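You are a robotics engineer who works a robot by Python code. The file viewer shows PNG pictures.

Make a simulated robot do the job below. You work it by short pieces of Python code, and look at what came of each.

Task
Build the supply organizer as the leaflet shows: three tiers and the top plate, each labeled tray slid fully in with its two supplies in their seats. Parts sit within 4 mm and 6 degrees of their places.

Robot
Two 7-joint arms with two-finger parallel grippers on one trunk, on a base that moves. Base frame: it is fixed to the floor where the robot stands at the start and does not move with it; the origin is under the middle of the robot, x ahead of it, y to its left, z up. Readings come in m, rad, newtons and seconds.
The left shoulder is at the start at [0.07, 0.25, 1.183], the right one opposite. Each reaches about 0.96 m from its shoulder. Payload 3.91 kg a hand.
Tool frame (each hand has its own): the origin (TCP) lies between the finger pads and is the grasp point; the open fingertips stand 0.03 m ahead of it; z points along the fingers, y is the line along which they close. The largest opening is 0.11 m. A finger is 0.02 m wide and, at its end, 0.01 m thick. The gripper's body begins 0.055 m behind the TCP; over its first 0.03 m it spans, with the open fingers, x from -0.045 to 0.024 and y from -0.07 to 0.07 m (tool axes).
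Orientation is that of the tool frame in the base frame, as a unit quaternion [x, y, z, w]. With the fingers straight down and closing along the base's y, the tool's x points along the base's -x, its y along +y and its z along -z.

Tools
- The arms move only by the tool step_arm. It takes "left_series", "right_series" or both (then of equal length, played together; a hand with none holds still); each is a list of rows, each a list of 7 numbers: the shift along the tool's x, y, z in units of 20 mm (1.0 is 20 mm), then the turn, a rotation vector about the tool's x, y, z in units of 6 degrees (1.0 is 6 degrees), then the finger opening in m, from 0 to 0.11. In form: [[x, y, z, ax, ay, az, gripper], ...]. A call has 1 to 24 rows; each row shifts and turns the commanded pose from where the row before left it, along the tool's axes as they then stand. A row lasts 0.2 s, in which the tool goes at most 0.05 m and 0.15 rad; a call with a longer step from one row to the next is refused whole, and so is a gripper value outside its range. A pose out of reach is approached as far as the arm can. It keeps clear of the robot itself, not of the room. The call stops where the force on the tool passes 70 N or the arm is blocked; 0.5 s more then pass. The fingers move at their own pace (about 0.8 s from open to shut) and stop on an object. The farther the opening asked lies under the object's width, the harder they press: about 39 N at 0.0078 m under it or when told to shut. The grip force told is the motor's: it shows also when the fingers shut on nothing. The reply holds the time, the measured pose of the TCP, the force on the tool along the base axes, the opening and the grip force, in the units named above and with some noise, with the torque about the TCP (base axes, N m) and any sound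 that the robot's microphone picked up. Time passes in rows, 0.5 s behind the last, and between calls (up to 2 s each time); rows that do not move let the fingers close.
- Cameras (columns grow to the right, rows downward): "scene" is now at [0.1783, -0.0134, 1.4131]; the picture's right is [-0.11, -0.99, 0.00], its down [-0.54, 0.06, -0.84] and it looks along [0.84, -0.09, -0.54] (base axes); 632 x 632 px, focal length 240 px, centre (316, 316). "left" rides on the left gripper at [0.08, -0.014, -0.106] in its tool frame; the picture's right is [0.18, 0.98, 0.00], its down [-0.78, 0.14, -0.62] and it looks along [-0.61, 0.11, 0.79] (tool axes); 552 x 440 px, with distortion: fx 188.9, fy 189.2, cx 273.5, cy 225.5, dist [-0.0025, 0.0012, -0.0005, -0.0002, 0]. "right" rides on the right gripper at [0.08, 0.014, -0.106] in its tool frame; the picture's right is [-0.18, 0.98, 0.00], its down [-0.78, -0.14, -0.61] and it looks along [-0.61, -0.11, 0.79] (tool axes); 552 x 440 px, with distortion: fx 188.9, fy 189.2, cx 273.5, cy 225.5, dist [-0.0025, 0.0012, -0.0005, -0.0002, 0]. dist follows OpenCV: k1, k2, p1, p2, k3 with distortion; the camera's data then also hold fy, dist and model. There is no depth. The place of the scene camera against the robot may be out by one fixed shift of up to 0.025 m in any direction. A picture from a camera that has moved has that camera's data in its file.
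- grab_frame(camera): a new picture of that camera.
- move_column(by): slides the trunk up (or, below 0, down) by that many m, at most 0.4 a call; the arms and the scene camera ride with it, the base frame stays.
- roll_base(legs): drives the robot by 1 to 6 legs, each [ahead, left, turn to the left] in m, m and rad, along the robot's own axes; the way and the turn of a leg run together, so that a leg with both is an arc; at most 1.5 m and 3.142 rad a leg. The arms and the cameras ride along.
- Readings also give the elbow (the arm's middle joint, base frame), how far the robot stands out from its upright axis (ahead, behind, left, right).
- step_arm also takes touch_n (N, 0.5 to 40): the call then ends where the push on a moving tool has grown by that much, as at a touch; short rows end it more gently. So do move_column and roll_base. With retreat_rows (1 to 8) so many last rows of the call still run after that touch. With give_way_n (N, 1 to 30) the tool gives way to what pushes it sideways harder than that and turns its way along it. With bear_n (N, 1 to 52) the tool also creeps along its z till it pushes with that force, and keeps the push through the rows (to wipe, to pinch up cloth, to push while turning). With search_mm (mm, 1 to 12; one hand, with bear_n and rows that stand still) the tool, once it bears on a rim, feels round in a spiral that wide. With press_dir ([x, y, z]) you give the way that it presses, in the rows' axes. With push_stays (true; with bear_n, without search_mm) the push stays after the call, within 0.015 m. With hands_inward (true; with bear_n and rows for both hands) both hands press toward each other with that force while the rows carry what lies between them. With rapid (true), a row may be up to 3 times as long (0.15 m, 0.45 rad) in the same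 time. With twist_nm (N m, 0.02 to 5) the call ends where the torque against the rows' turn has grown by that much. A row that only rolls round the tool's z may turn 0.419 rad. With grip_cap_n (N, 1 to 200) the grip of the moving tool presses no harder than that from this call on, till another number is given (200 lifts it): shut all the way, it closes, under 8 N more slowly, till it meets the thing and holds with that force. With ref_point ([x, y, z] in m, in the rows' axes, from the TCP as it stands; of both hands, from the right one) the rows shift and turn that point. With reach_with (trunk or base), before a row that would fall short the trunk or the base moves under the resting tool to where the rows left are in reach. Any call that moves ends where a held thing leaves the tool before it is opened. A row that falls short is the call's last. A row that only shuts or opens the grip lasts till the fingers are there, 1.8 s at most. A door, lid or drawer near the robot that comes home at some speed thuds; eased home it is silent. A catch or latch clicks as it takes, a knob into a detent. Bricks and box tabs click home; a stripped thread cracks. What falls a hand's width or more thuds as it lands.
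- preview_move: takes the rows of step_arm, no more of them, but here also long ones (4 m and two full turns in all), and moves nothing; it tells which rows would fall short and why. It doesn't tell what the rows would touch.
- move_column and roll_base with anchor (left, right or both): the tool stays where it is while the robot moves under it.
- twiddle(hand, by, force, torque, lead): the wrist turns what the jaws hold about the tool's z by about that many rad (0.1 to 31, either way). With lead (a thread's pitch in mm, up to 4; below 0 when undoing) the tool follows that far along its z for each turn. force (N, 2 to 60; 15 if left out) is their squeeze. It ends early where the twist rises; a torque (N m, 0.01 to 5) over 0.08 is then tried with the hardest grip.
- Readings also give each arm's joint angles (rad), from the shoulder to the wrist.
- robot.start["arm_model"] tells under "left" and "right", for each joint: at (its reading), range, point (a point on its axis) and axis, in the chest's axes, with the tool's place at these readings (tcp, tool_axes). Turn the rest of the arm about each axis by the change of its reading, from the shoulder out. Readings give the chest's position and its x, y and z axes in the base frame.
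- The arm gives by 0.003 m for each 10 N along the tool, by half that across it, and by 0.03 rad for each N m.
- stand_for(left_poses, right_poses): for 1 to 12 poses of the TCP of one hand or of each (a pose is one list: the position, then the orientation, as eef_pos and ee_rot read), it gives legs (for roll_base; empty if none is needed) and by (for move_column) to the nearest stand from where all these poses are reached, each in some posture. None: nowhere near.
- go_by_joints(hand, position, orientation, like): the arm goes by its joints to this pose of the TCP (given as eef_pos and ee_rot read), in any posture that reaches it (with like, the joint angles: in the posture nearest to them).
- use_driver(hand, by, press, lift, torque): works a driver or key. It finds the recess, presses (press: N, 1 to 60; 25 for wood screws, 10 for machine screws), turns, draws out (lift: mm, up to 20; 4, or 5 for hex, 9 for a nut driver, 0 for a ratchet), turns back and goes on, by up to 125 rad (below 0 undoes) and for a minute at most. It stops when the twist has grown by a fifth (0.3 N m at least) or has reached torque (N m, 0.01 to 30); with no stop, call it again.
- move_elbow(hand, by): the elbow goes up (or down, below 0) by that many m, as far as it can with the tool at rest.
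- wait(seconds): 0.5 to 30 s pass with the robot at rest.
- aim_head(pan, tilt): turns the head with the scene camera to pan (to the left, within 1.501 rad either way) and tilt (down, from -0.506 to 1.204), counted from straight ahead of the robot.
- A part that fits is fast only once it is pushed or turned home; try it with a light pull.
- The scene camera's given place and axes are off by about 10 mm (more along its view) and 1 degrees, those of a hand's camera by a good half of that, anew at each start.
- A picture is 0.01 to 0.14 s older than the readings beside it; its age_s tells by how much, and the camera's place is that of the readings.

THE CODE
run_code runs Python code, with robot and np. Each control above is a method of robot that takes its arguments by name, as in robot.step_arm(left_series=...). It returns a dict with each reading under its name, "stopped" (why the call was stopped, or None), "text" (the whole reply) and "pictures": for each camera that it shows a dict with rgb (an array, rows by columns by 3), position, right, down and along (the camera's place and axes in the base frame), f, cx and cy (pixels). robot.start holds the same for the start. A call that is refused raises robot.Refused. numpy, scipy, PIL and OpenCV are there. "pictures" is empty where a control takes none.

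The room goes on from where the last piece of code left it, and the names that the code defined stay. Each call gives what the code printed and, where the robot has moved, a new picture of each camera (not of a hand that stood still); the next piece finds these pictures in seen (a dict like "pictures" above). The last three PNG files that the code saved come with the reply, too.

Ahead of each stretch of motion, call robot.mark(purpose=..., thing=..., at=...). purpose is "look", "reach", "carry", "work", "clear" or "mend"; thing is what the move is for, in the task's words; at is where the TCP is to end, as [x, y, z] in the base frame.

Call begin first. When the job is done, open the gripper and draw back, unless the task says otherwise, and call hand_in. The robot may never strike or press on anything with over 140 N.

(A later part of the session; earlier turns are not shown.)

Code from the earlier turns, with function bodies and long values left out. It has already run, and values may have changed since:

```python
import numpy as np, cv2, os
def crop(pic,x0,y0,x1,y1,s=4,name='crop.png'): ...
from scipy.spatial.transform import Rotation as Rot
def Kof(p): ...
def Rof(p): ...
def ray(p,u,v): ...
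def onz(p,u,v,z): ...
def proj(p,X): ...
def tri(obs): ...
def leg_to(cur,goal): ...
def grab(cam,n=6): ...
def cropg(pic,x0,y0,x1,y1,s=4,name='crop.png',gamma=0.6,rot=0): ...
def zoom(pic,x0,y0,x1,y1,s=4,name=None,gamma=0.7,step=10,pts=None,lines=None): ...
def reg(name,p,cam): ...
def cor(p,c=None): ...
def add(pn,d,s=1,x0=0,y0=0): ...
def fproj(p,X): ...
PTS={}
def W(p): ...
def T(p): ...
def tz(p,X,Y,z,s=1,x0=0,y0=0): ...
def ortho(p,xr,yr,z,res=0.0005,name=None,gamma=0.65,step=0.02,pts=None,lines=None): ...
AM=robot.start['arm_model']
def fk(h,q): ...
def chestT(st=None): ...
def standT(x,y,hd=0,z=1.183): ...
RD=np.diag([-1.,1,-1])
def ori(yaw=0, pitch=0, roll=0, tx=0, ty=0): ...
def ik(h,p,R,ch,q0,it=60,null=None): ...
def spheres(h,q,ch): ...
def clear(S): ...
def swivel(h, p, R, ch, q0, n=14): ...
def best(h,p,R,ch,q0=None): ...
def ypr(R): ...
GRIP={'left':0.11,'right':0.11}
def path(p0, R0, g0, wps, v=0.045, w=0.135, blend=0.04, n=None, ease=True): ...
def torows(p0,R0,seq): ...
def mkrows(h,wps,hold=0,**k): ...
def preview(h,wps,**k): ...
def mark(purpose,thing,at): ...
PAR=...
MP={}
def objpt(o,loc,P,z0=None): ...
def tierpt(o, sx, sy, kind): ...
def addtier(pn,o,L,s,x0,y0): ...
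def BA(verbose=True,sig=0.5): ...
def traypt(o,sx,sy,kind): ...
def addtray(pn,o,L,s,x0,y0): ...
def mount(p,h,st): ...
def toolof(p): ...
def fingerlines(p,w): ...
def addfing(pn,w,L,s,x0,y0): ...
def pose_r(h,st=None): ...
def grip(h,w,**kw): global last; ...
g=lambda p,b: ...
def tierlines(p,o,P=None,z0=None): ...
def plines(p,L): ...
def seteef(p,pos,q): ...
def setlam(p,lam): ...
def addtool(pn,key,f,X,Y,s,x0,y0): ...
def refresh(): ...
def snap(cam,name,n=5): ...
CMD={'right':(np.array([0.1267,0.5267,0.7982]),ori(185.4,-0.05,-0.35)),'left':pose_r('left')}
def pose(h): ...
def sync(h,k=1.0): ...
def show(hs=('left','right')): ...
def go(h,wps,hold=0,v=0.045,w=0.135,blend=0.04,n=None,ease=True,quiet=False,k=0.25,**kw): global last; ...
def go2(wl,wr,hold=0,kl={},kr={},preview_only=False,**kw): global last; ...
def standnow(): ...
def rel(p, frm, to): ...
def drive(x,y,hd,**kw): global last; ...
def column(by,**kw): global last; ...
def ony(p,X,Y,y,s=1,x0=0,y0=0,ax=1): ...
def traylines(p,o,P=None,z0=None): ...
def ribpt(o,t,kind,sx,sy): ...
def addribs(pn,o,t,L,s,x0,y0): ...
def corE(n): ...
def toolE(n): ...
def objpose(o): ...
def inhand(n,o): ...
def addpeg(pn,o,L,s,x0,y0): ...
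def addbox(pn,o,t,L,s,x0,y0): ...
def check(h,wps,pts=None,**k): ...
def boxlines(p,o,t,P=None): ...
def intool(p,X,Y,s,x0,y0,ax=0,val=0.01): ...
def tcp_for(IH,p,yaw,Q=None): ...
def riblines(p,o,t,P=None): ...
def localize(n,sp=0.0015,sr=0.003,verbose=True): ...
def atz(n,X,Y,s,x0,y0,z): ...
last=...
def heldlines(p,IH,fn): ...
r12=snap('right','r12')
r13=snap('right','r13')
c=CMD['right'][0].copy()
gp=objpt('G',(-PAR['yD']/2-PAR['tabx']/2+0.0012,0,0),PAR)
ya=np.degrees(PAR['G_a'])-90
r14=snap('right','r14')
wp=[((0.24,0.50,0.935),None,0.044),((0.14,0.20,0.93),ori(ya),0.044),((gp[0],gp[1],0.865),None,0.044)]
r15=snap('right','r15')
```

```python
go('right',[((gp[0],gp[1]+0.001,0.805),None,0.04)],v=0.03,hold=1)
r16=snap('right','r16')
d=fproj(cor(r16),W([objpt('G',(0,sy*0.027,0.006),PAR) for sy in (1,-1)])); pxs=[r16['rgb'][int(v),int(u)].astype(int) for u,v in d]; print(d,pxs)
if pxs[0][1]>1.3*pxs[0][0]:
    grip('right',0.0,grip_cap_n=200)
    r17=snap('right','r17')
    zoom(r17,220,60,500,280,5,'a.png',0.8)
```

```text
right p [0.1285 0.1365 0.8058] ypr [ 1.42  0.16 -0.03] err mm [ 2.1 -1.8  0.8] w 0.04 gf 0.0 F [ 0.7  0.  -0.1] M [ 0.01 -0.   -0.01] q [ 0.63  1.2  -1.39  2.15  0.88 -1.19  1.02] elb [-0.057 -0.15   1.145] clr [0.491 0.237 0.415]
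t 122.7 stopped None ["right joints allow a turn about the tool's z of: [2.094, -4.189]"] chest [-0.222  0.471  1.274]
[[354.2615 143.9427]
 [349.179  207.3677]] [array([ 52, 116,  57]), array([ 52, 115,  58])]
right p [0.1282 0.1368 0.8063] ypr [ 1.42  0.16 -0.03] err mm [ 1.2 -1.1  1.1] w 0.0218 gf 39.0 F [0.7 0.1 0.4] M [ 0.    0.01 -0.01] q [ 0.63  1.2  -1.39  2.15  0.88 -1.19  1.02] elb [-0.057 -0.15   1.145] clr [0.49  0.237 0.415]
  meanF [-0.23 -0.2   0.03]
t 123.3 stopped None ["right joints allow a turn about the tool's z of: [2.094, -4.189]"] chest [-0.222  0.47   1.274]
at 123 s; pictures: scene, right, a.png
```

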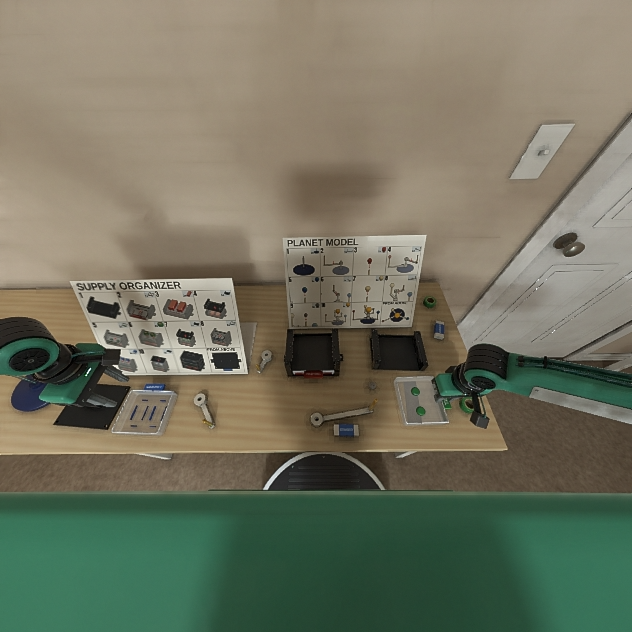

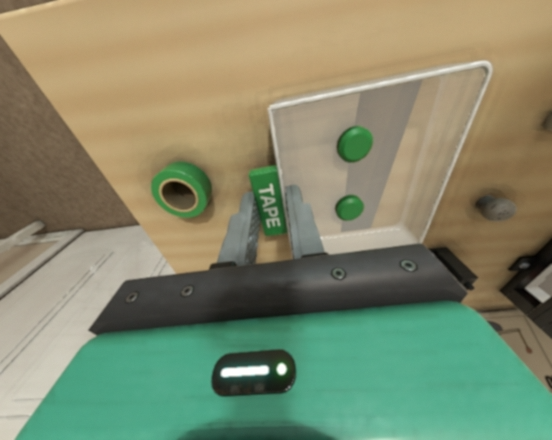

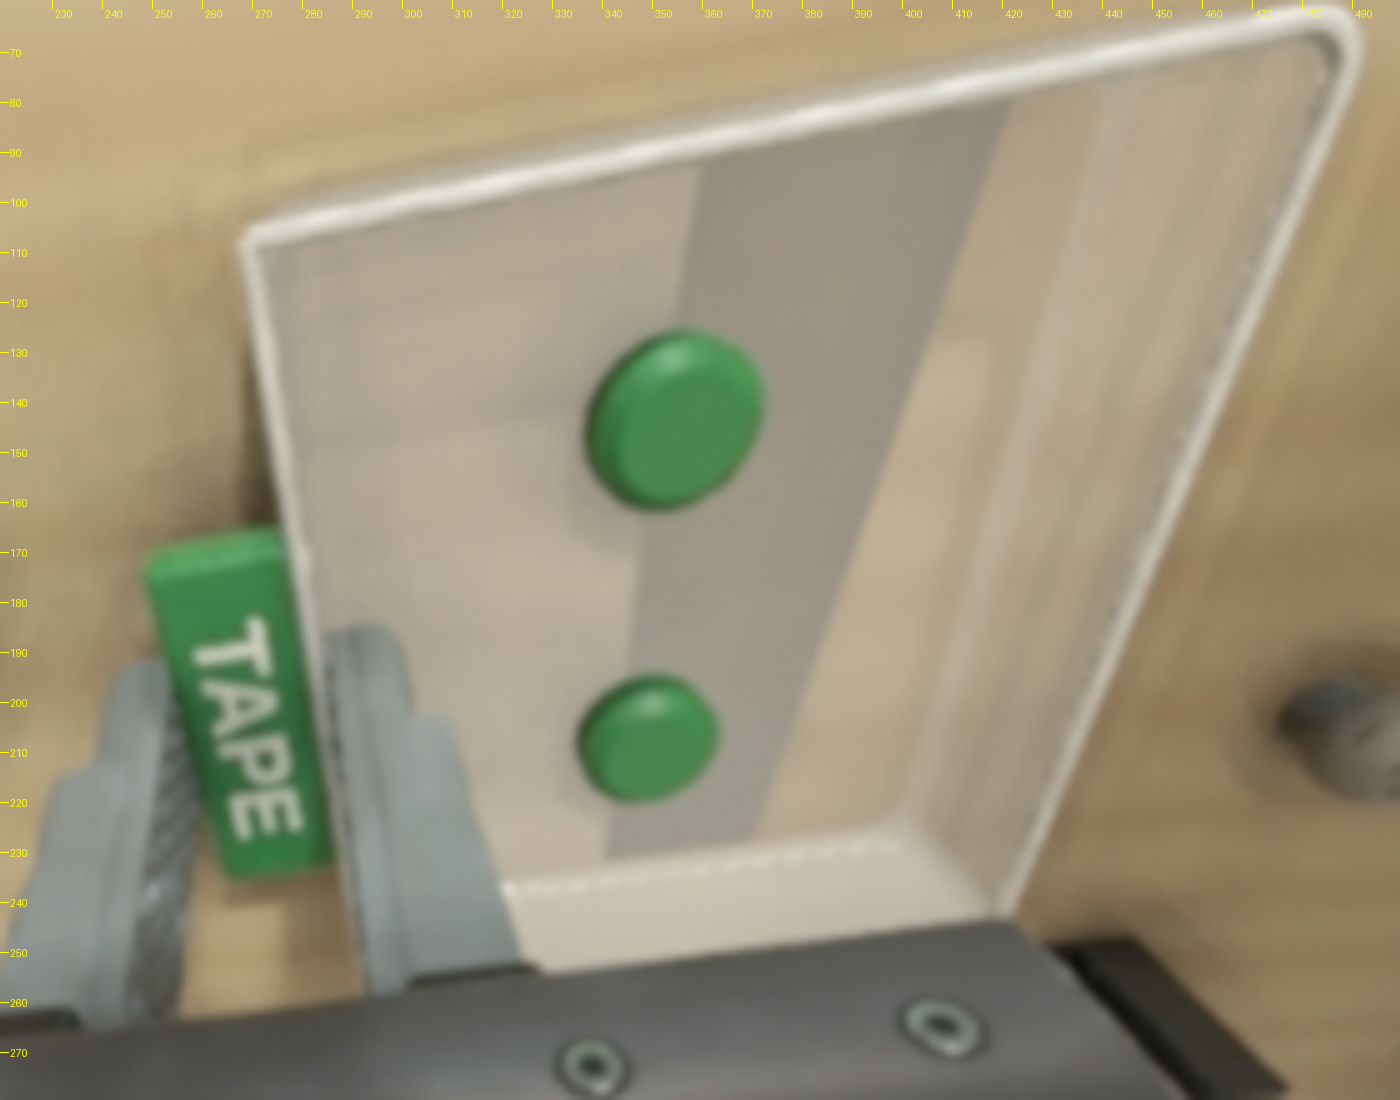

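```python
PAR.update(G2_x=PAR['G_x'],G2_y=PAR['G_y'],G2_a=PAR['G_a'],gy=0.027,gz=0.005,T2_x=PAR['B_x'],T2_y=PAR['B_y'],T2_a=0.,T2_z=0.8004,D_x=0.275,D_y=0.225,D_a=-0.03)
def gpeg(o,sy): return lambda P:objpt(o,(0,sy*P['gy'],P['gz']),P)
MP['pegN']=gpeg('G',1); MP['pegF']=gpeg('G',-1); MP['G2N']=gpeg('G2',1); MP['G2F']=gpeg('G2',-1)
add('r15',dict(pegN=(928,391),pegF=(922,651),tape1=(263,592)),5,150,50); addtray('r15','G',[(-1,1,'tab',532,497),(-1,-1,'tab',588,755),(1,1,'t',1364,80)],5,150,50)
add('r17',dict(G2N=(675,420),G2F=(648,738)),5,220,60); addtray('r17','G2',[(-1,1,'t',234,234),(1,1,'t',1385,-12),(-1,1,'tab',143,578),(-1,-1,'tab',225,882)],5,220,60)
addtier('r14','T2',[(-1,1,'to',1146,265),(-1,1,'ti',1058,288),(-1,-1,'to',208,470),(1,-1,'to',585,988),(1,1,'to',1246,897),(-1,1,'lip',1033,383)],5,40,50); addpeg('r14','T2',[(-1,1,1112,350),(-1,-1,255,520)],5,40,50)
add('r14',dict(lugL=(1227,513)),5,40,50); add('r11',dict(lugL=(1444,480)),5,0,70); addtier('r11','B',[(-1,-1,'to',371,374)],5,0,70)
addtier('r14','D',[(-1,1,'bo',158,545),(1,1,'bo',433,903),(1,1,'to',345,993)],5,40,50); addtier('r15','D',[(-1,1,'bo',1320,833),(-1,1,'to',1422,932)],5,150,50)
BA()
IHG=inhand('r17','G2'); print(IHG[0],Rot.from_matrix(RD@IHG[1]).as_euler('ZYX',degrees=True))
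t2,_=objpose('T2'); tp,tR=tcp_for(IHG,t2+[0.001,0,0.005],np.degrees(PAR['T2_a'])); print(tp,ypr(tR))
c=CMD['right'][0].copy()
wp=[((c[0],c[1],0.90),None,0),((0.11,0.22,0.945),ori(-20),0),((0.075,0.42,0.945),ori(-75),0),((0.072,tp[1],0.90),tR,0),((0.074,tp[1],tp[2]+0.001),None,0)]
check('right',wp); preview('right',wp)
```

```text
scene [-0.01   -0.0024  0.0009  0.0008 -0.0163  0.0134] +- [0.0055 0.0031 0.0021 0.0031 0.0027 0.0024]
left [-0.003  -0.0012  0.0069 -0.0037 -0.002   0.0008] +- [0.0003 0.0008 0.001  0.0014 0.001  0.0011]
right [0.0001 0.002  0.007  0.0064 0.0052 0.0025] +- [0.0003 0.0007 0.001  0.0017 0.0011 0.001 ]
zt=0.7600(1.2) tW=0.1546(0.3) tD=0.1185(0.3) tH=0.0404(0.3) tw=0.0131(0.1) tf=0.0026(0.4) lip=0.0064(0.2) lipx=0.0118(0.1) B_x=0.2630(0.2) B_y=0.4973(0.2) B_a=0.0006(1.2) A_x=0.0945(0.3) A_y=0.6325(0.3) A_a=3.2129(2.3) c1x=0.0046(0.7) c1y=0.0058(1.3) yW=0.1249(0.4) yD=0.1108(0.6) yH=0.0288(0.6) tabx=0.0206(0.4) tabw=0.0556(0.7) tabz=0.0275(0.8) G_x=0.1243(0.4) G_y=0.2030(0.4) G_a=1.5945(3.4) E_x=0.0997(0.6) E_y=0.9577(0.7) E_a=3.1141(6.0) fdy=0.0009(0.2) fz=0.0297(1.1) fx=0.0096(0.2) A2_x=0.1232(0.3) A2_y=0.5933(0.3) A2_a=3.2377(2.4) C_x=0.5094(0.5) C_y=0.9066(0.5) C_a=0.0644(3.4) c_ro=0.0463(0.2) c_ri=0.0074(0.2) c_rl=0.0279(0.1) c_re=0.0483(0.2) c_ry=0.0270(0.2) ribz=0.0050(0.5) C2_x=0.5101(0.6) C2_y=0.9070(0.8) C2_a=0.0635(3.6) C3_x=0.2640(0.3) C3_y=0.4969(0.3) C3_a=-0.0033(3.0) C3_z=0.7628(1.2) pegx=0.0506(0.2) pegy=0.0709(0.2) pegh=0.0056(0.2) kL=0.0921(0.4) kW=0.0337(0.2) kH=0.0172(0.5) K1_x=0.4769(0.5) K1_y=0.6719(0.4) K1_a=0.2026(3.8) K2_x=0.4872(0.7) K2_y=1.0636(0.8) K2_a=0.3897(6.3) K1b_x=0.4770(0.6) K1b_y=0.6704(0.5) K1b_a=0.2198(4.0) K2b_x=0.4880(0.6) K2b_y=1.0627(0.6) K2b_a=0.3864(4.1) K1c_x=0.2644(0.6) K1c_y=0.4697(0.4) K1c_a=0.0041(5.8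) K1c_z=0.7637(1.7) A3_x=0.1239(0.3) A3_y=0.5948(0.4) A3_a=3.2342(2.5) G2_x=0.1247(0.6) G2_y=0.2021(0.6) G2_a=1.5989(3.2) gy=0.0270(0.2) gz=0.0058(0.6) T2_x=0.2632(0.4) T2_y=0.4976(0.5) T2_a=-0.0053(2.9) T2_z=0.8002(1.3) D_x=0.2780(0.8) D_y=0.2328(0.7) D_a=-0.0633(8.7)
l0 rms 0.16 []; l1 rms 0.35 []; l10 rms 0.23 []; l11 rms 0.26 []; l12 rms 0.24 []; l13 rms 0.19 []; l14 rms 0.33 []; l15 rms 0.42 []; l16 rms 0.21 []; l19 rms 0.13 []; l3 rms 0.34 [('C_-1_-1_t', [1.6, -0.4])]; l4 rms 0.39 []; l6 rms 0.27 []; l7 rms 0.24 []; l8 rms 0.71 [('B_1_-1_to', [-1.2, -0.1]), ('B_peg_-1_1', [1.8, 0.2])]; l9 rms 0.28 []; r0 rms 0.37 []; r1 rms 0.47 [('A_-1_1_lip', [1.2, -0.1])]; r11 rms 0.19 []; r14 rms 0.66 [('T2_-1_-1_to', [-0.3, -1.3]), ('T2_1_-1_to', [2.6, -0.0])]; r15 rms 0.32 []; r17 rms 0.69 [('G2_-1_1_t', [1.2, 0.3]), ('G2_-1_1_tab', [-0.7, -1.7])]; r2 rms 0.53 [('r2_f-11', [1.7, -0.1])]; r3 rms 0.56 [('erS1', [-1.7, 0.5])]; r5 rms 0.13 []; r6 rms 0.71 [('erS2', [-1.8, 0.4]), ('B_-1_1_to', [0.0, -1.8]), ('A2_-1_-1_lip', [-2.2, 0.9])]; r8 rms 0.87 [('B_peg_-1_1', [1.8, 0.6]), ('A3_-1_-1_fi', [-1.6, -1.9]), ('A3_-1_-1_lip', [-0.1, 1.6]), ('A3_peg_-1_1', [0.8, -1.2])]; s0 rms 0.33 [('tape1', [-0.2, 1.2])]; s1 rms 0.34 []; 
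[0.0014 0.0645 0.0459] [90.1804  0.0314  0.1401]
[0.1997 0.4969 0.8511] [-90.48   0.14   0.03]
17 rows; min clr [0.219 0.24  0.411] at [16  0  0] ik False q [ 0.42  0.21 -1.24  2.06  0.51 -1.97  2.99]
17 right hand would fall short: row 14, 15 (row 14: joint 6, 7 at its end (1 is at the shoulder); short by 0.012 m and 0.052 rad; another posture of the arm reaches the last pose; with reach_with the robot looks for a place from which the rows are in reach)
at 123 s; pictures: scene
```

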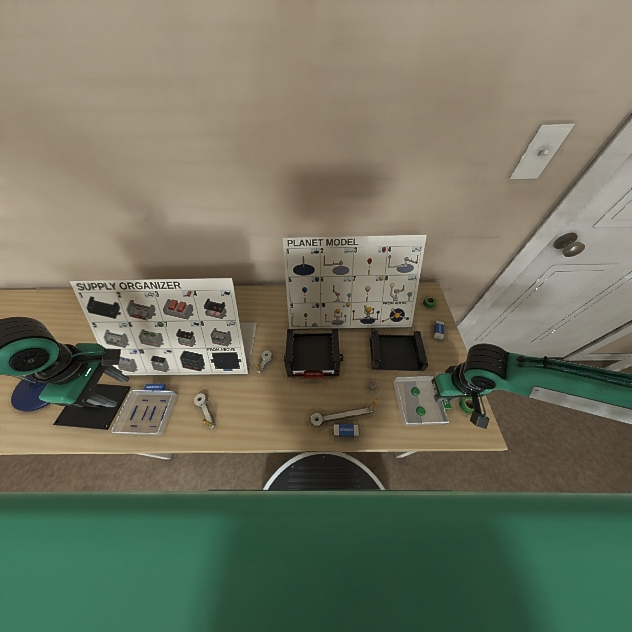

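```python
ch=chestT(); q0=np.array(last['right_joint angles'])
lim=[r[:] for r in AM['right']['range']]
AM['right']['range'][6]=[-4,4]; AM['right']['range'][5]=[-2.4,2.4]
for dz in (0,0.08):
  ch2=(ch[0]+[0,0,dz],ch[1])
  for p in [(0.076,0.497,0.851),(0.2,0.497,0.851)]:
    print(dz,p)
    for qq in sorted(swivel('right',p,ori(-90),ch2,[0.42,0.21,-1.24,2.06,0.51,-1.97,2.99],8),key=lambda q:q[2])[::2]:
        print('  ',qq.round(2),(ch2[1]@fk('right',qq)[2][3]+ch2[0]).round(3))
AM['right']['range']=lim
```

```text
0 (0.076, 0.497, 0.851)
   [ 1.27  0.15 -2.02  2.06  1.06 -1.3   3.61] [0.22  0.174 1.15 ]
   [ 1.06  0.23 -1.83  2.06  0.96 -1.5   3.48] [0.183 0.144 1.078]
   [ 0.84  0.27 -1.63  2.06  0.83 -1.68  3.33] [0.132 0.132 1.013]
   [ 0.63  0.26 -1.43  2.06  0.68 -1.84  3.17] [0.074 0.136 0.959]
   [ 0.42  0.21 -1.24  2.06  0.51 -1.96  2.98] [0.01  0.154 0.917]
   [ 0.24  0.13 -1.08  2.06  0.31 -2.04  2.77] [-0.053  0.185  0.89 ]
   [ 0.08  0.03 -0.93  2.06  0.09 -2.08  2.54] [-0.114  0.225  0.877]
   [-0.07 -0.1  -0.8   2.06 -0.13 -2.08  2.3 ] [-0.17   0.273  0.878]
   [-0.2  -0.24 -0.69  2.06 -0.35 -2.03  2.07] [-0.22   0.329  0.894]
0 (0.2, 0.497, 0.851)
   [ 1.37  0.2  -1.99  1.8   1.25 -1.18  3.28] [0.228 0.158 1.187]
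   [ 1.17  0.26 -1.77  1.8   1.12 -1.39  3.19] [0.2   0.135 1.118]
   [ 0.96  0.27 -1.54  1.8   0.97 -1.57  3.08] [0.162 0.129 1.053]
   [ 0.76  0.25 -1.32  1.8   0.81 -1.73  2.95] [0.117 0.139 0.995]
   [ 0.58  0.18 -1.11  1.8   0.63 -1.87  2.79] [0.067 0.164 0.948]
   [ 0.42  0.08 -0.93  1.8   0.42 -1.97  2.61] [0.016 0.202 0.914]
   [ 0.28 -0.04 -0.77  1.8   0.19 -2.03  2.4 ] [-0.033  0.248  0.895]
   [ 0.16 -0.18 -0.62  1.8  -0.05 -2.04  2.18] [-0.077  0.302  0.891]
   [ 0.06 -0.34 -0.49  1.8  -0.29 -2.01  1.96] [-0.115  0.36   0.902]
0.08 (0.076, 0.497, 0.851)
   [ 1.19  0.11 -2.15  1.9   0.96 -1.17  3.6 ] [0.209 0.189 1.197]
   [ 1.    0.21 -1.94  1.9   0.86 -1.35  3.45] [0.169 0.151 1.134]
   [ 0.79  0.27 -1.73  1.9   0.74 -1.51  3.29] [0.117 0.131 1.077]
   [ 0.58  0.28 -1.51  1.9   0.6  -1.65  3.12] [0.056 0.127 1.029]
   [ 0.37  0.25 -1.3   1.91  0.44 -1.75  2.93] [-0.009  0.14   0.991]
   [ 0.19  0.17 -1.1   1.9   0.25 -1.83  2.73] [-0.075  0.167  0.966]
   [ 0.02  0.07 -0.92  1.9   0.06 -1.86  2.51] [-0.139  0.208  0.955]
   [-0.13 -0.06 -0.76  1.9  -0.14 -1.85  2.28] [-0.196  0.26   0.958]
   [-0.27 -0.23 -0.62  1.9  -0.34 -1.8   2.05] [-0.244  0.321  0.977]
0.08 (0.2, 0.497, 0.851)
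   [ 1.28  0.14 -2.11  1.66  1.19 -1.05  3.27] [0.221 0.18  1.231]
   [ 1.1   0.22 -1.88  1.66  1.05 -1.24  3.16] [0.19 0.15 1.17]
   [ 0.9   0.25 -1.64  1.66  0.9  -1.41  3.04] [0.149 0.137 1.111]
   [ 0.71  0.24 -1.4   1.66  0.74 -1.56  2.91] [0.101 0.141 1.059]
   [ 0.53  0.19 -1.18  1.66  0.56 -1.68  2.75] [0.048 0.16  1.017]
   [ 0.36  0.1  -0.97  1.66  0.36 -1.77  2.57] [-0.005  0.194  0.985]
   [ 0.22 -0.02 -0.78  1.66  0.15 -1.82  2.37] [-0.056  0.239  0.968]
   [ 0.1  -0.16 -0.6   1.66 -0.07 -1.83  2.16] [-0.101  0.294  0.965]
   [ 0.   -0.32 -0.43  1.66 -0.3  -1.79  1.95] [-0.136  0.355  0.978]
at 123 s; pictures: none, as the robot has not moved
```

```python
mark('carry','TAPE tray',tp)
column(0.07)
c=CMD['right'][0].copy()
wp=[((c[0]-0.005,c[1]+0.01,0.93),ori(-5),0),((0.09,0.25,0.94),ori(-30),0),((0.072,0.43,0.935),ori(-70),0),((0.072,tp[1],0.885),tR,0),((0.076,tp[1],tp[2]+0.001),None,0)]
check('right',wp); preview('right',wp); preview('right',wp+[((0.2,tp[1],tp[2]),None,0)])
```

```text
left p [0.1081 0.9376 1.0212] ypr [87.31 -0.02 -0.11] err mm [0. 0. 0.] w 0.0454 gf 0.2 F [ 0.1 -0.9  1. ] M [-0.02 -0.04 -0.03] q [ 0.39  1.76 -0.94  2.27  1.34 -1.04  2.17] elb [-0.159  1.114  1.402] clr [0.184 0.476 0.41 ]
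right p [0.1273 0.1382 0.875 ] ypr [ 1.49  0.16 -0.03] err mm [0. 0. 0.] w 0.0218 gf 38.8 F [-0.3  0.  -1.2] M [-0.03 -0.01  0.01] q [ 0.66  1.2  -1.41  2.15  0.88 -1.18  1.02] elb [-0.057 -0.147  1.218] clr [0.5   0.27  0.414]
t 124.7 stopped None [] chest [-0.22   0.469  1.342]
15 rows; min clr [0.218 0.261 0.413] at [14  0  0] ik True q [ 0.42  0.25 -1.33  1.93  0.48 -1.77  2.99]
15 every row is in reach
17 every row is in reach
at 125 s; pictures: scene, right, left
```

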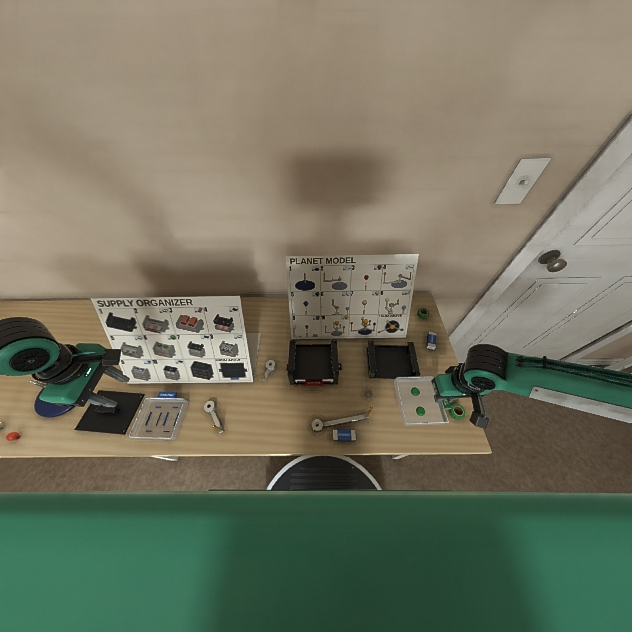

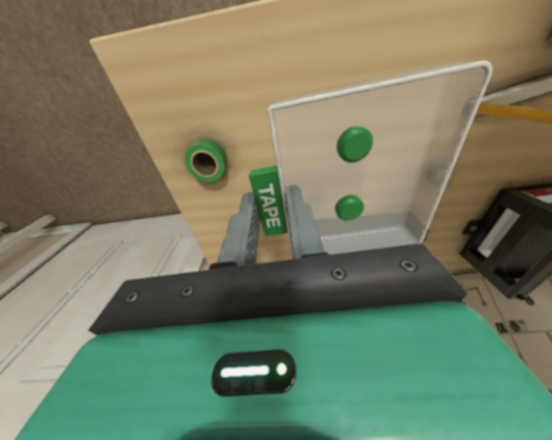

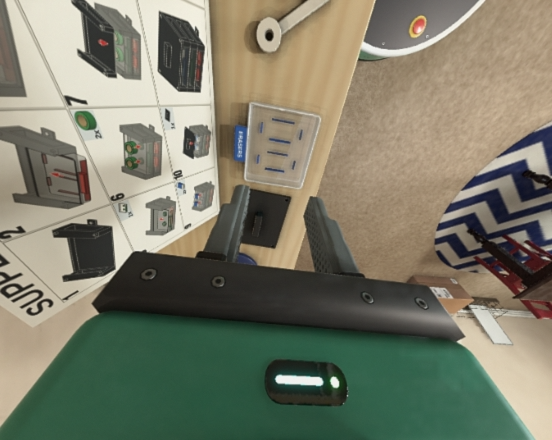

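```python
go('right',wp,hold=2,blend=0.03)
r18=snap('right','r18')
def tierlinesZ(p,o): return tierlines(p,o)
zoom(r18,240,40,552,290,5,'a.png',0.55); zoom(r18,240,40,552,290,5,'b.png',0.55,lines=tierlines(r18,'T2')+heldlines(r18,IHG,traylines))
```

```text
right p [0.0756 0.4954 0.8535] ypr [-90.35  -0.2    0.16] err mm [-0.4 -1.5  1.4] w 0.0218 gf 39.3 F [-0.5  0.4 -0.6] M [-0.01  0.03 -0.02] q [ 0.37  0.25 -1.29  1.95  0.43 -1.79  2.94] elb [-0.009  0.137  0.98 ] clr [0.222 0.268 0.441]
  meanF [ 0.03  0.19 -0.81]
t 128.9 stopped None ["right joints allow a turn about the tool's z of: [0.698, -6.283]"] chest [-0.22   0.471  1.342]
at 129 s; pictures: scene, right, a.png, b.png
```

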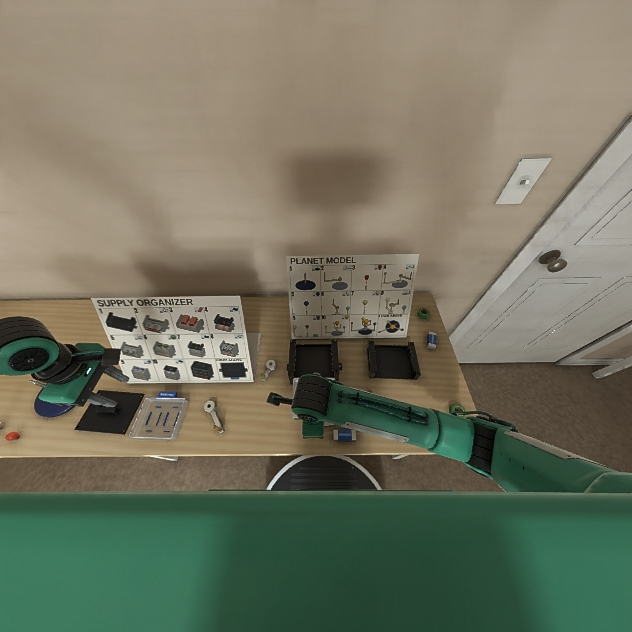

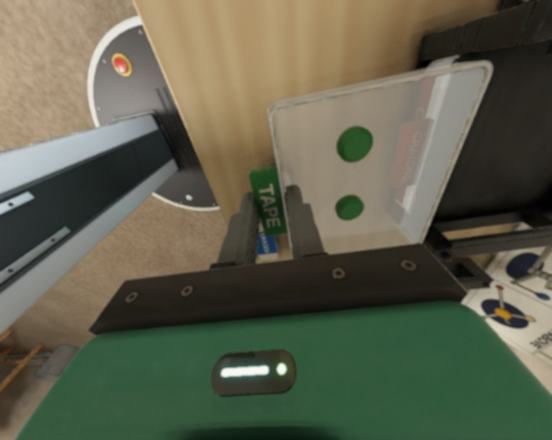

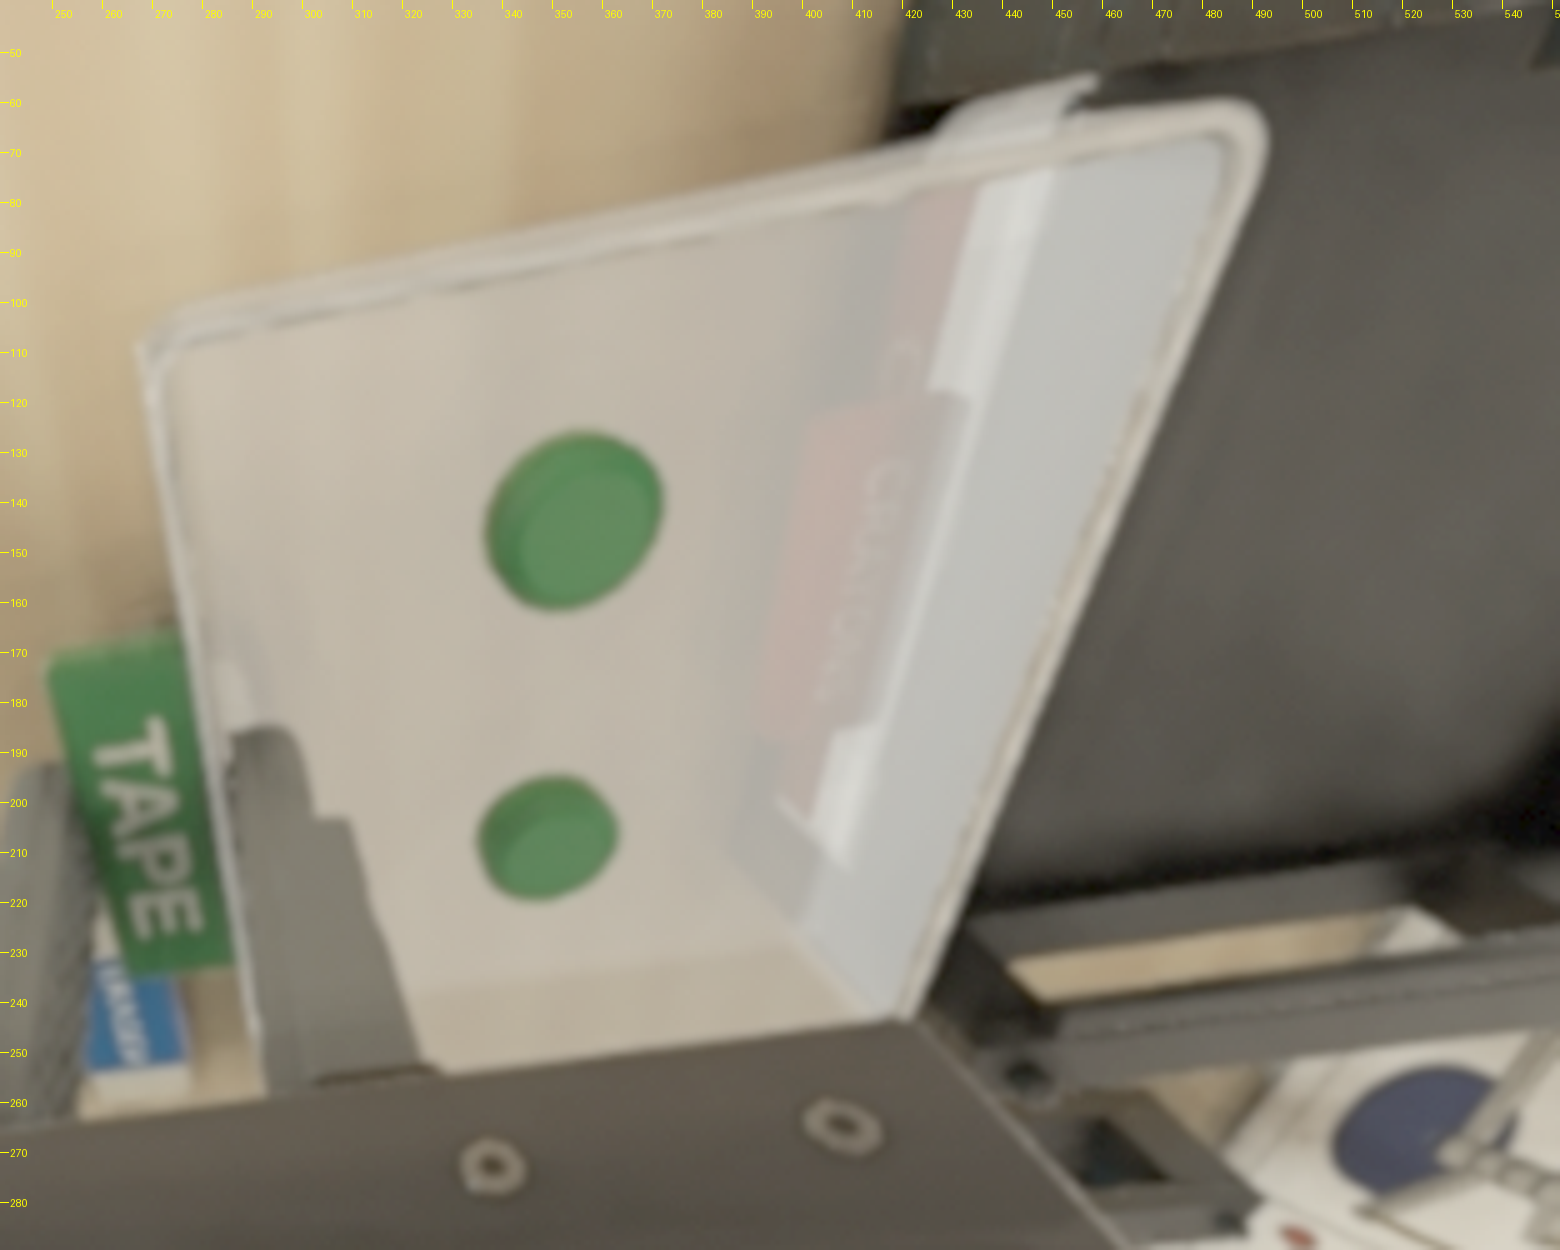

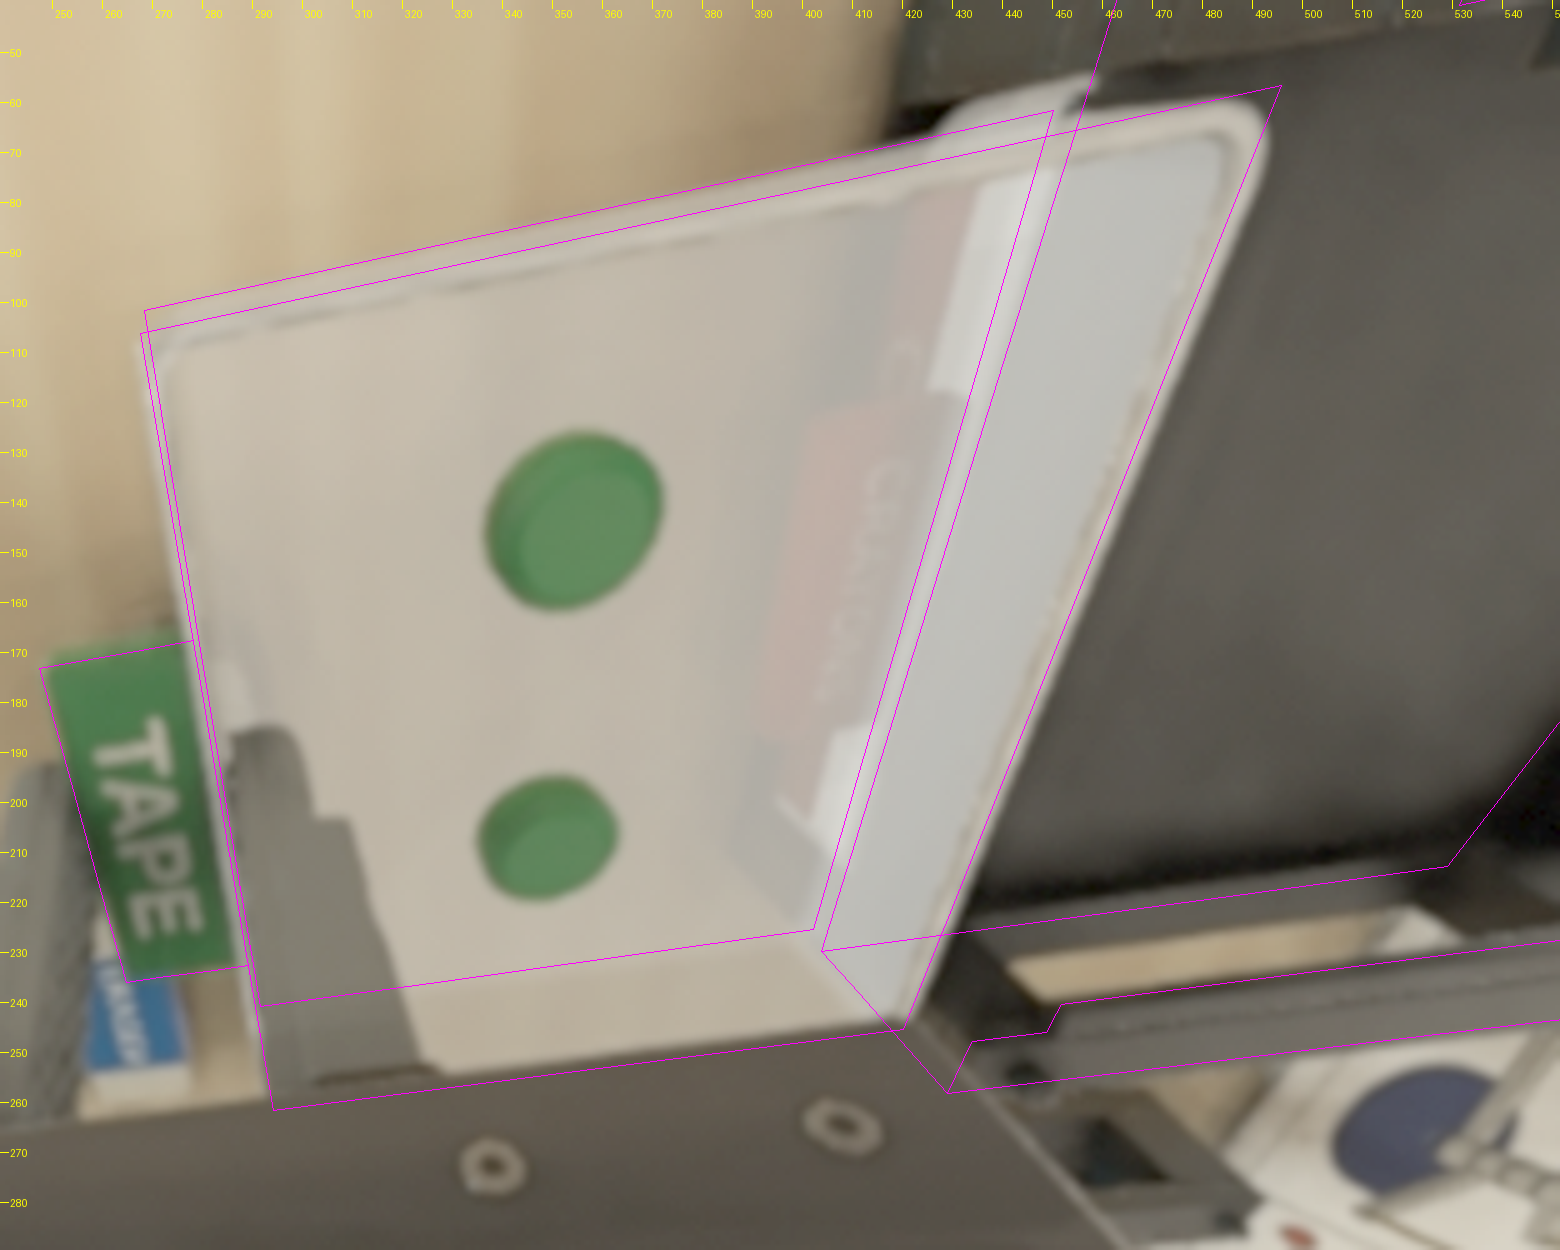

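```python
zoom(r18,400,0,552,100,9,'a.png',0.45,lines=tierlines(r18,'T2')+tierlines(r18,'B'))
xf=PAR['T2_x']-PAR['tD']/2
for uv in [(900,105),(1100,72),(1400,30)]: print(ony(r18,*uv,xf,5,240,40,ax=0))
print(PAR['T2_y']+PAR['tW']/2-PAR['tw'])
```

```text
[0.204  0.5608 0.7629]
[0.204  0.5613 0.8017]
[0.204  0.5611 0.8367]
0.5618001971248922
at 129 s; pictures: a.png
```

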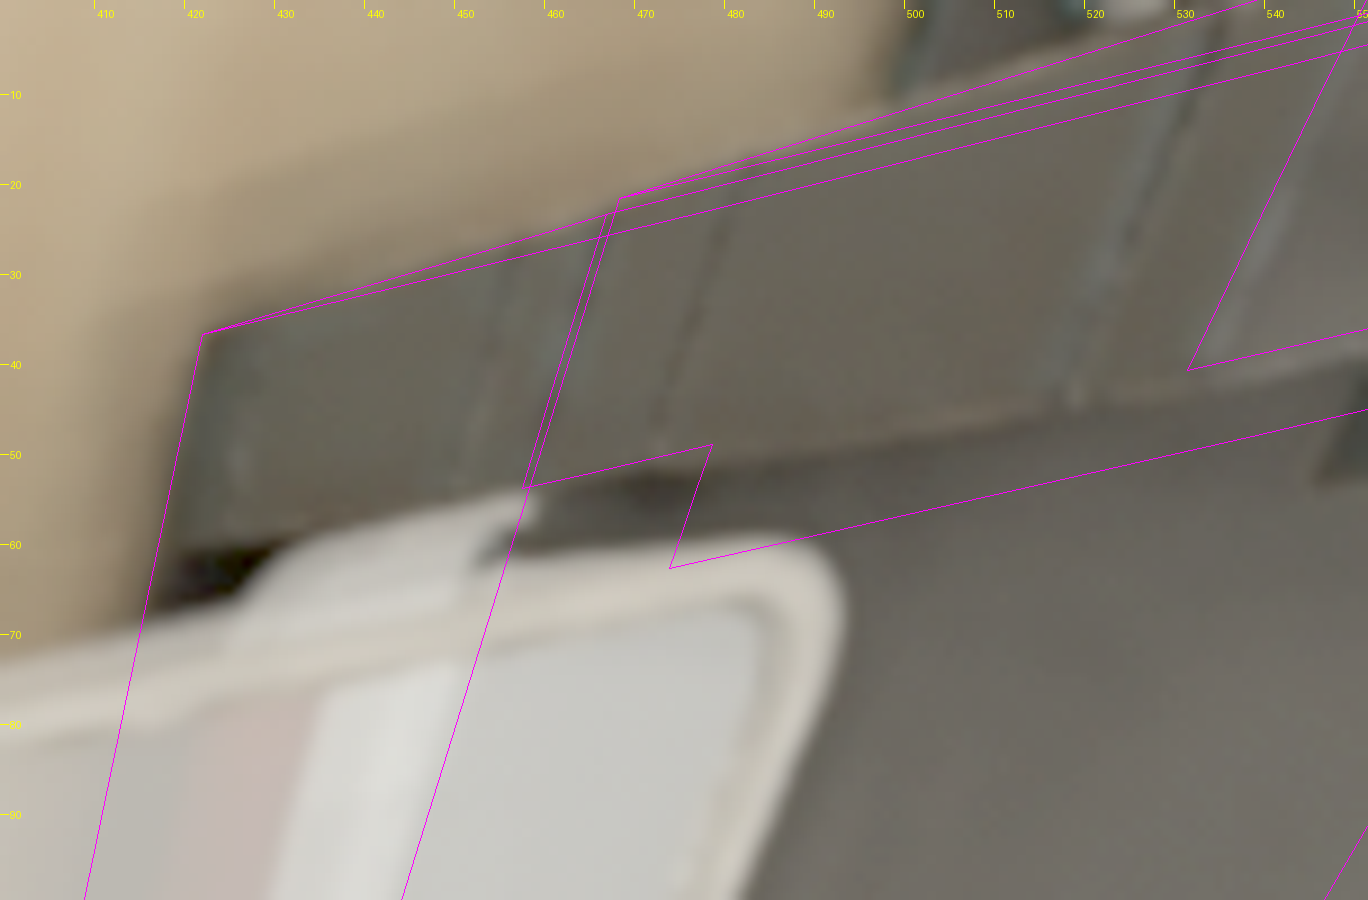

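```python
mark('work','TAPE tray, slide into the second tier',tp)
go('right',[((0.082,0.4969,0.8503),ori(-90.3,0.1,0),0),((0.19,0.4967,0.8503),None,0),((0.2045,0.4967,0.850),None,0)],v=0.006,blend=0.002,ease=False,touch_n=6)
r19=snap('right','r19')
zoom(r19,230,20,552,290,5,'a.png',0.55,lines=tierlines(r19,'T2'))
```

```text
right p [0.1998 0.4951 0.8502] ypr [-90.13   0.11  -0.02] err mm [-4.7 -1.6  0.2] w 0.0218 gf 39.0 F [ 0.3 -0.  -0.7] M [0.03 0.08 0.06] q [ 0.52  0.2  -1.16  1.7   0.56 -1.72  2.76] elb [0.049 0.156 1.003] clr [0.134 0.159 0.317]
t 134.9 stopped stopped in row 22 (right hand): the force on the tool changed by as much as was asked; the commanded pose now lies on the row's line, as far along as the tool got ["right joints allow a turn about the tool's z of: [0.698, -6.283]", "stopped in row 22 (right hand): the force on the tool changed by as much as was asked; the commanded pose now lies on the row's line, as far along as the tool got"] chest [-0.219  0.471  1.342]
at 135 s; pictures: scene, right, a.png
```

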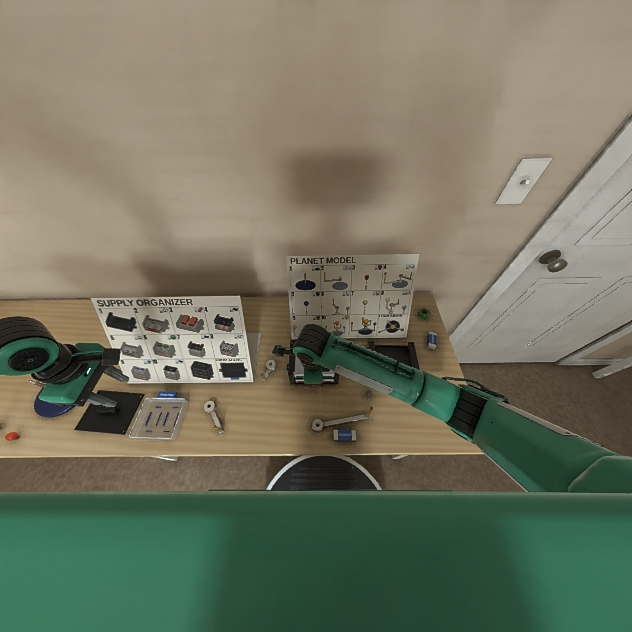

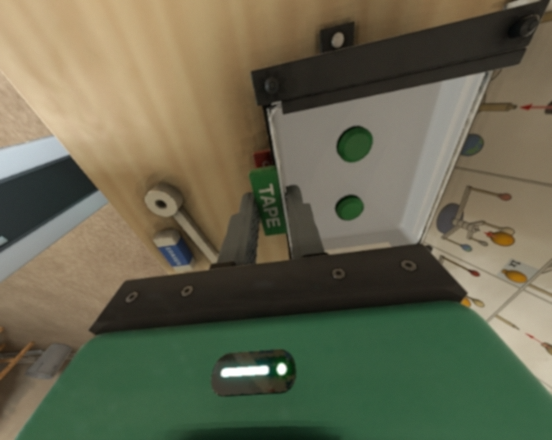

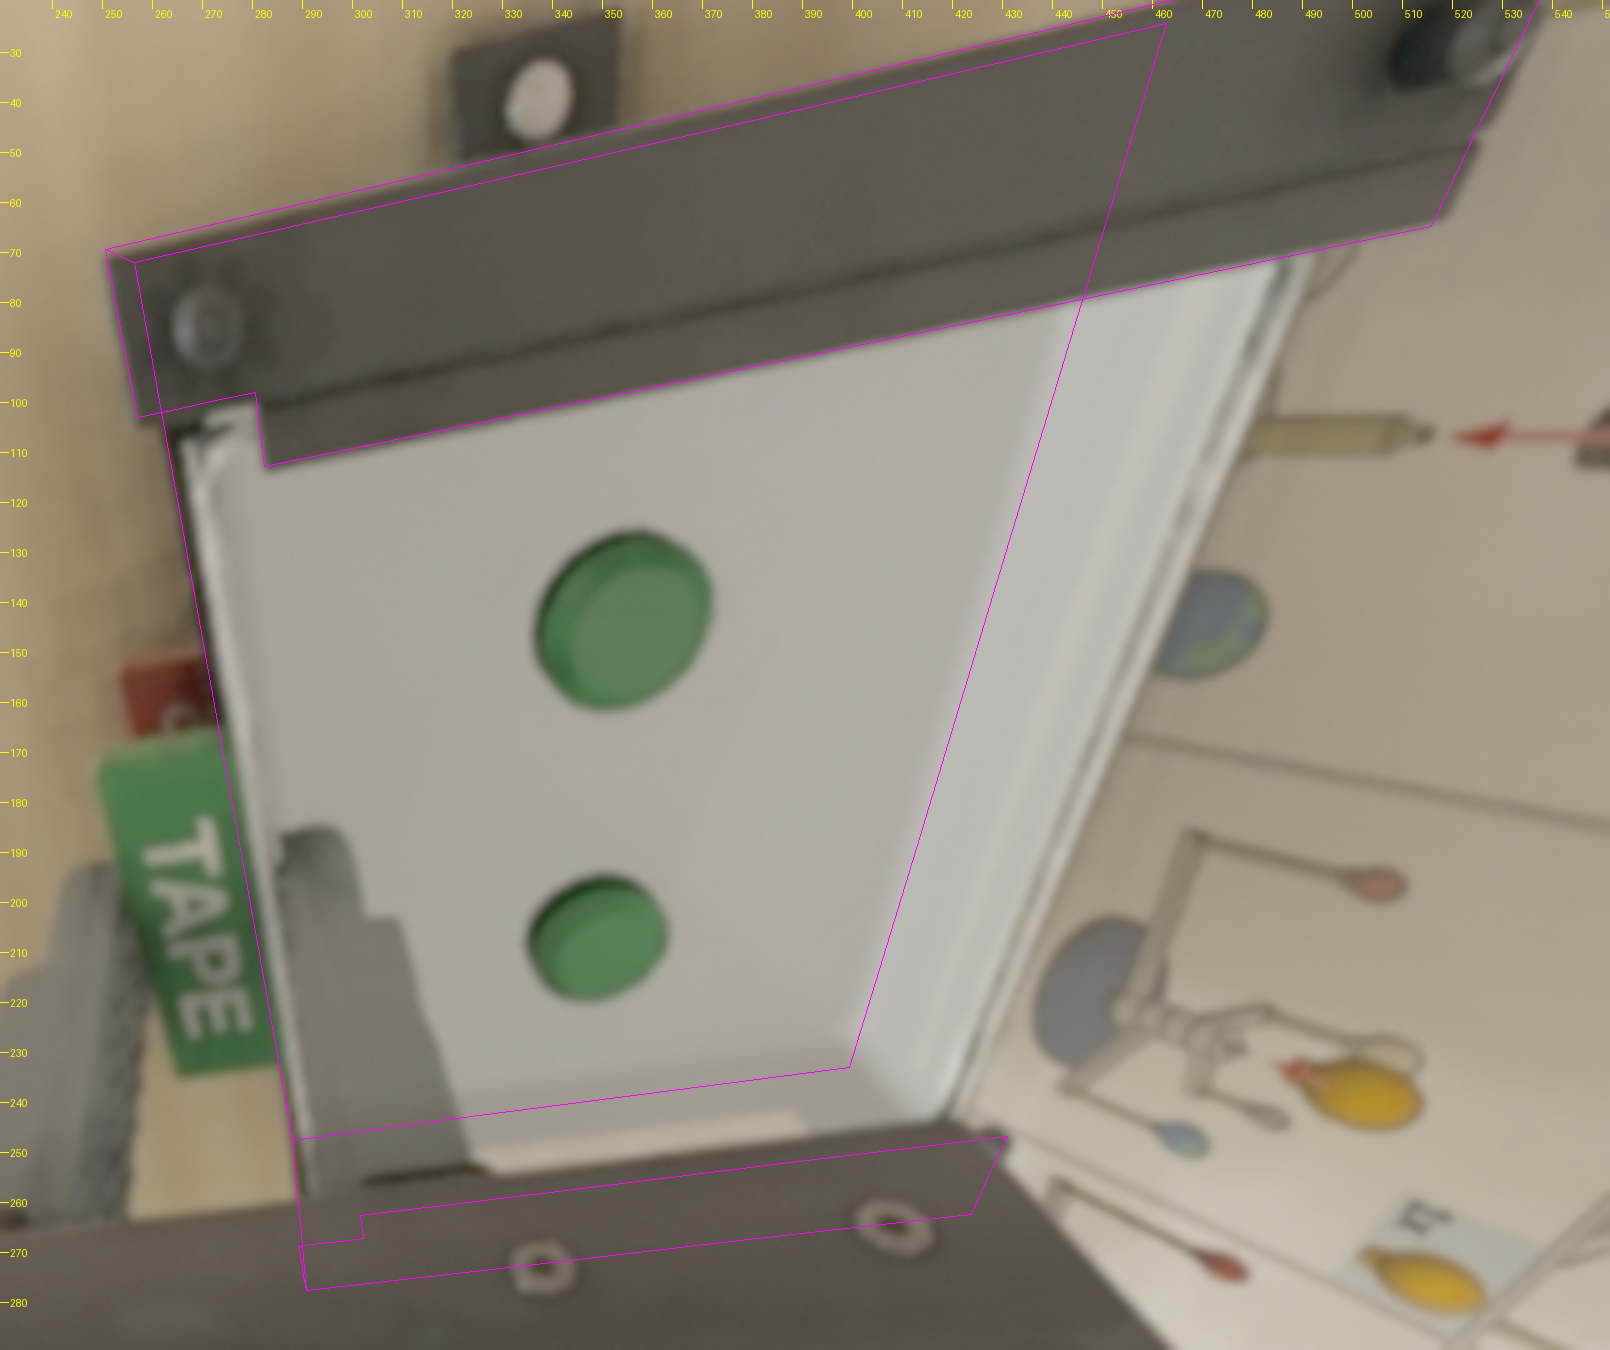

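```python
c=CMD['right'][0].copy()
mark('clear','TAPE tray',(c[0],c[1],0.91))
rows=torows(c,CMD['right'][1],[(c-[0,0,0.001],CMD['right'][1],0.0),(c-[0,0,0.001],CMD['right'][1],0.036),(c-[0,0,0.001],CMD['right'][1],0.036)])
last=robot.step_arm(right_series=rows); CMD['right']=(c-[0,0,0.001],CMD['right'][1]); GRIP['right']=0.036; show(['right'])
go('right',[((c[0],c[1],0.915),None,0.04)],hold=1)
r20=snap('right','r20')
def circ(c,r,n=24): a=np.linspace(0,2*np.pi,n+1); return np.c_[c[0]+r*np.cos(a),c[1]+r*np.sin(a),np.full(n+1,c[2])]
tc=T(PTS['tape1']); print(tc)
zoom(r17,140,150,225,230,12,'a.png',0.8,lines=plines(r17,[circ(tc,0.0215),circ(tc,0.0125),circ([*tc[:2],0.76],0.0215)]))
zoom(r17,325,115,385,230,10,'b.png',0.8,lines=plines(r17,[circ(objpt('G2',(0,sy*0.027,z),PAR),r) for sy in (1,-1) for z,r in ((0.0028,0.0115),(0.008,0.0095))]))
zoom(r20,230,40,480,260,5,'c.png',0.6)
```

```text
right p [0.2002 0.4961 0.849 ] ypr [-90.13   0.11  -0.02] err mm [ 0.4  0.9 -0.2] w 0.0359 gf 0.0 F [-0.2 -0.4  0.1] M [-0.03 -0.01  0.01] q [ 0.52  0.2  -1.16  1.7   0.56 -1.72  2.76] elb [0.051 0.159 1.005] clr [0.133 0.159 0.317]
  meanF [-0.13  0.14 -0.08]
t 135.7 stopped None ["right joints allow a turn about the tool's z of: [0.698, -6.283]"] chest [-0.219  0.471  1.342]
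right p [0.2018 0.4953 0.9153] ypr [-90.13   0.11  -0.02] err mm [2.  0.1 0.3] w 0.0401 gf 0.1 F [-0.2 -0.  -0.3] M [-0.   -0.01  0.  ] q [ 0.57  0.18 -1.11  1.81  0.62 -1.87  2.8 ] elb [0.064 0.165 1.013] clr [0.157 0.191 0.315]
t 136.6 stopped None ["right joints allow a turn about the tool's z of: [0.524, -6.283]"] chest [-0.219  0.471  1.342]
[0.1112 0.0678 0.7795]
at 137 s; pictures: scene, right, a.png, b.png, c.png
```

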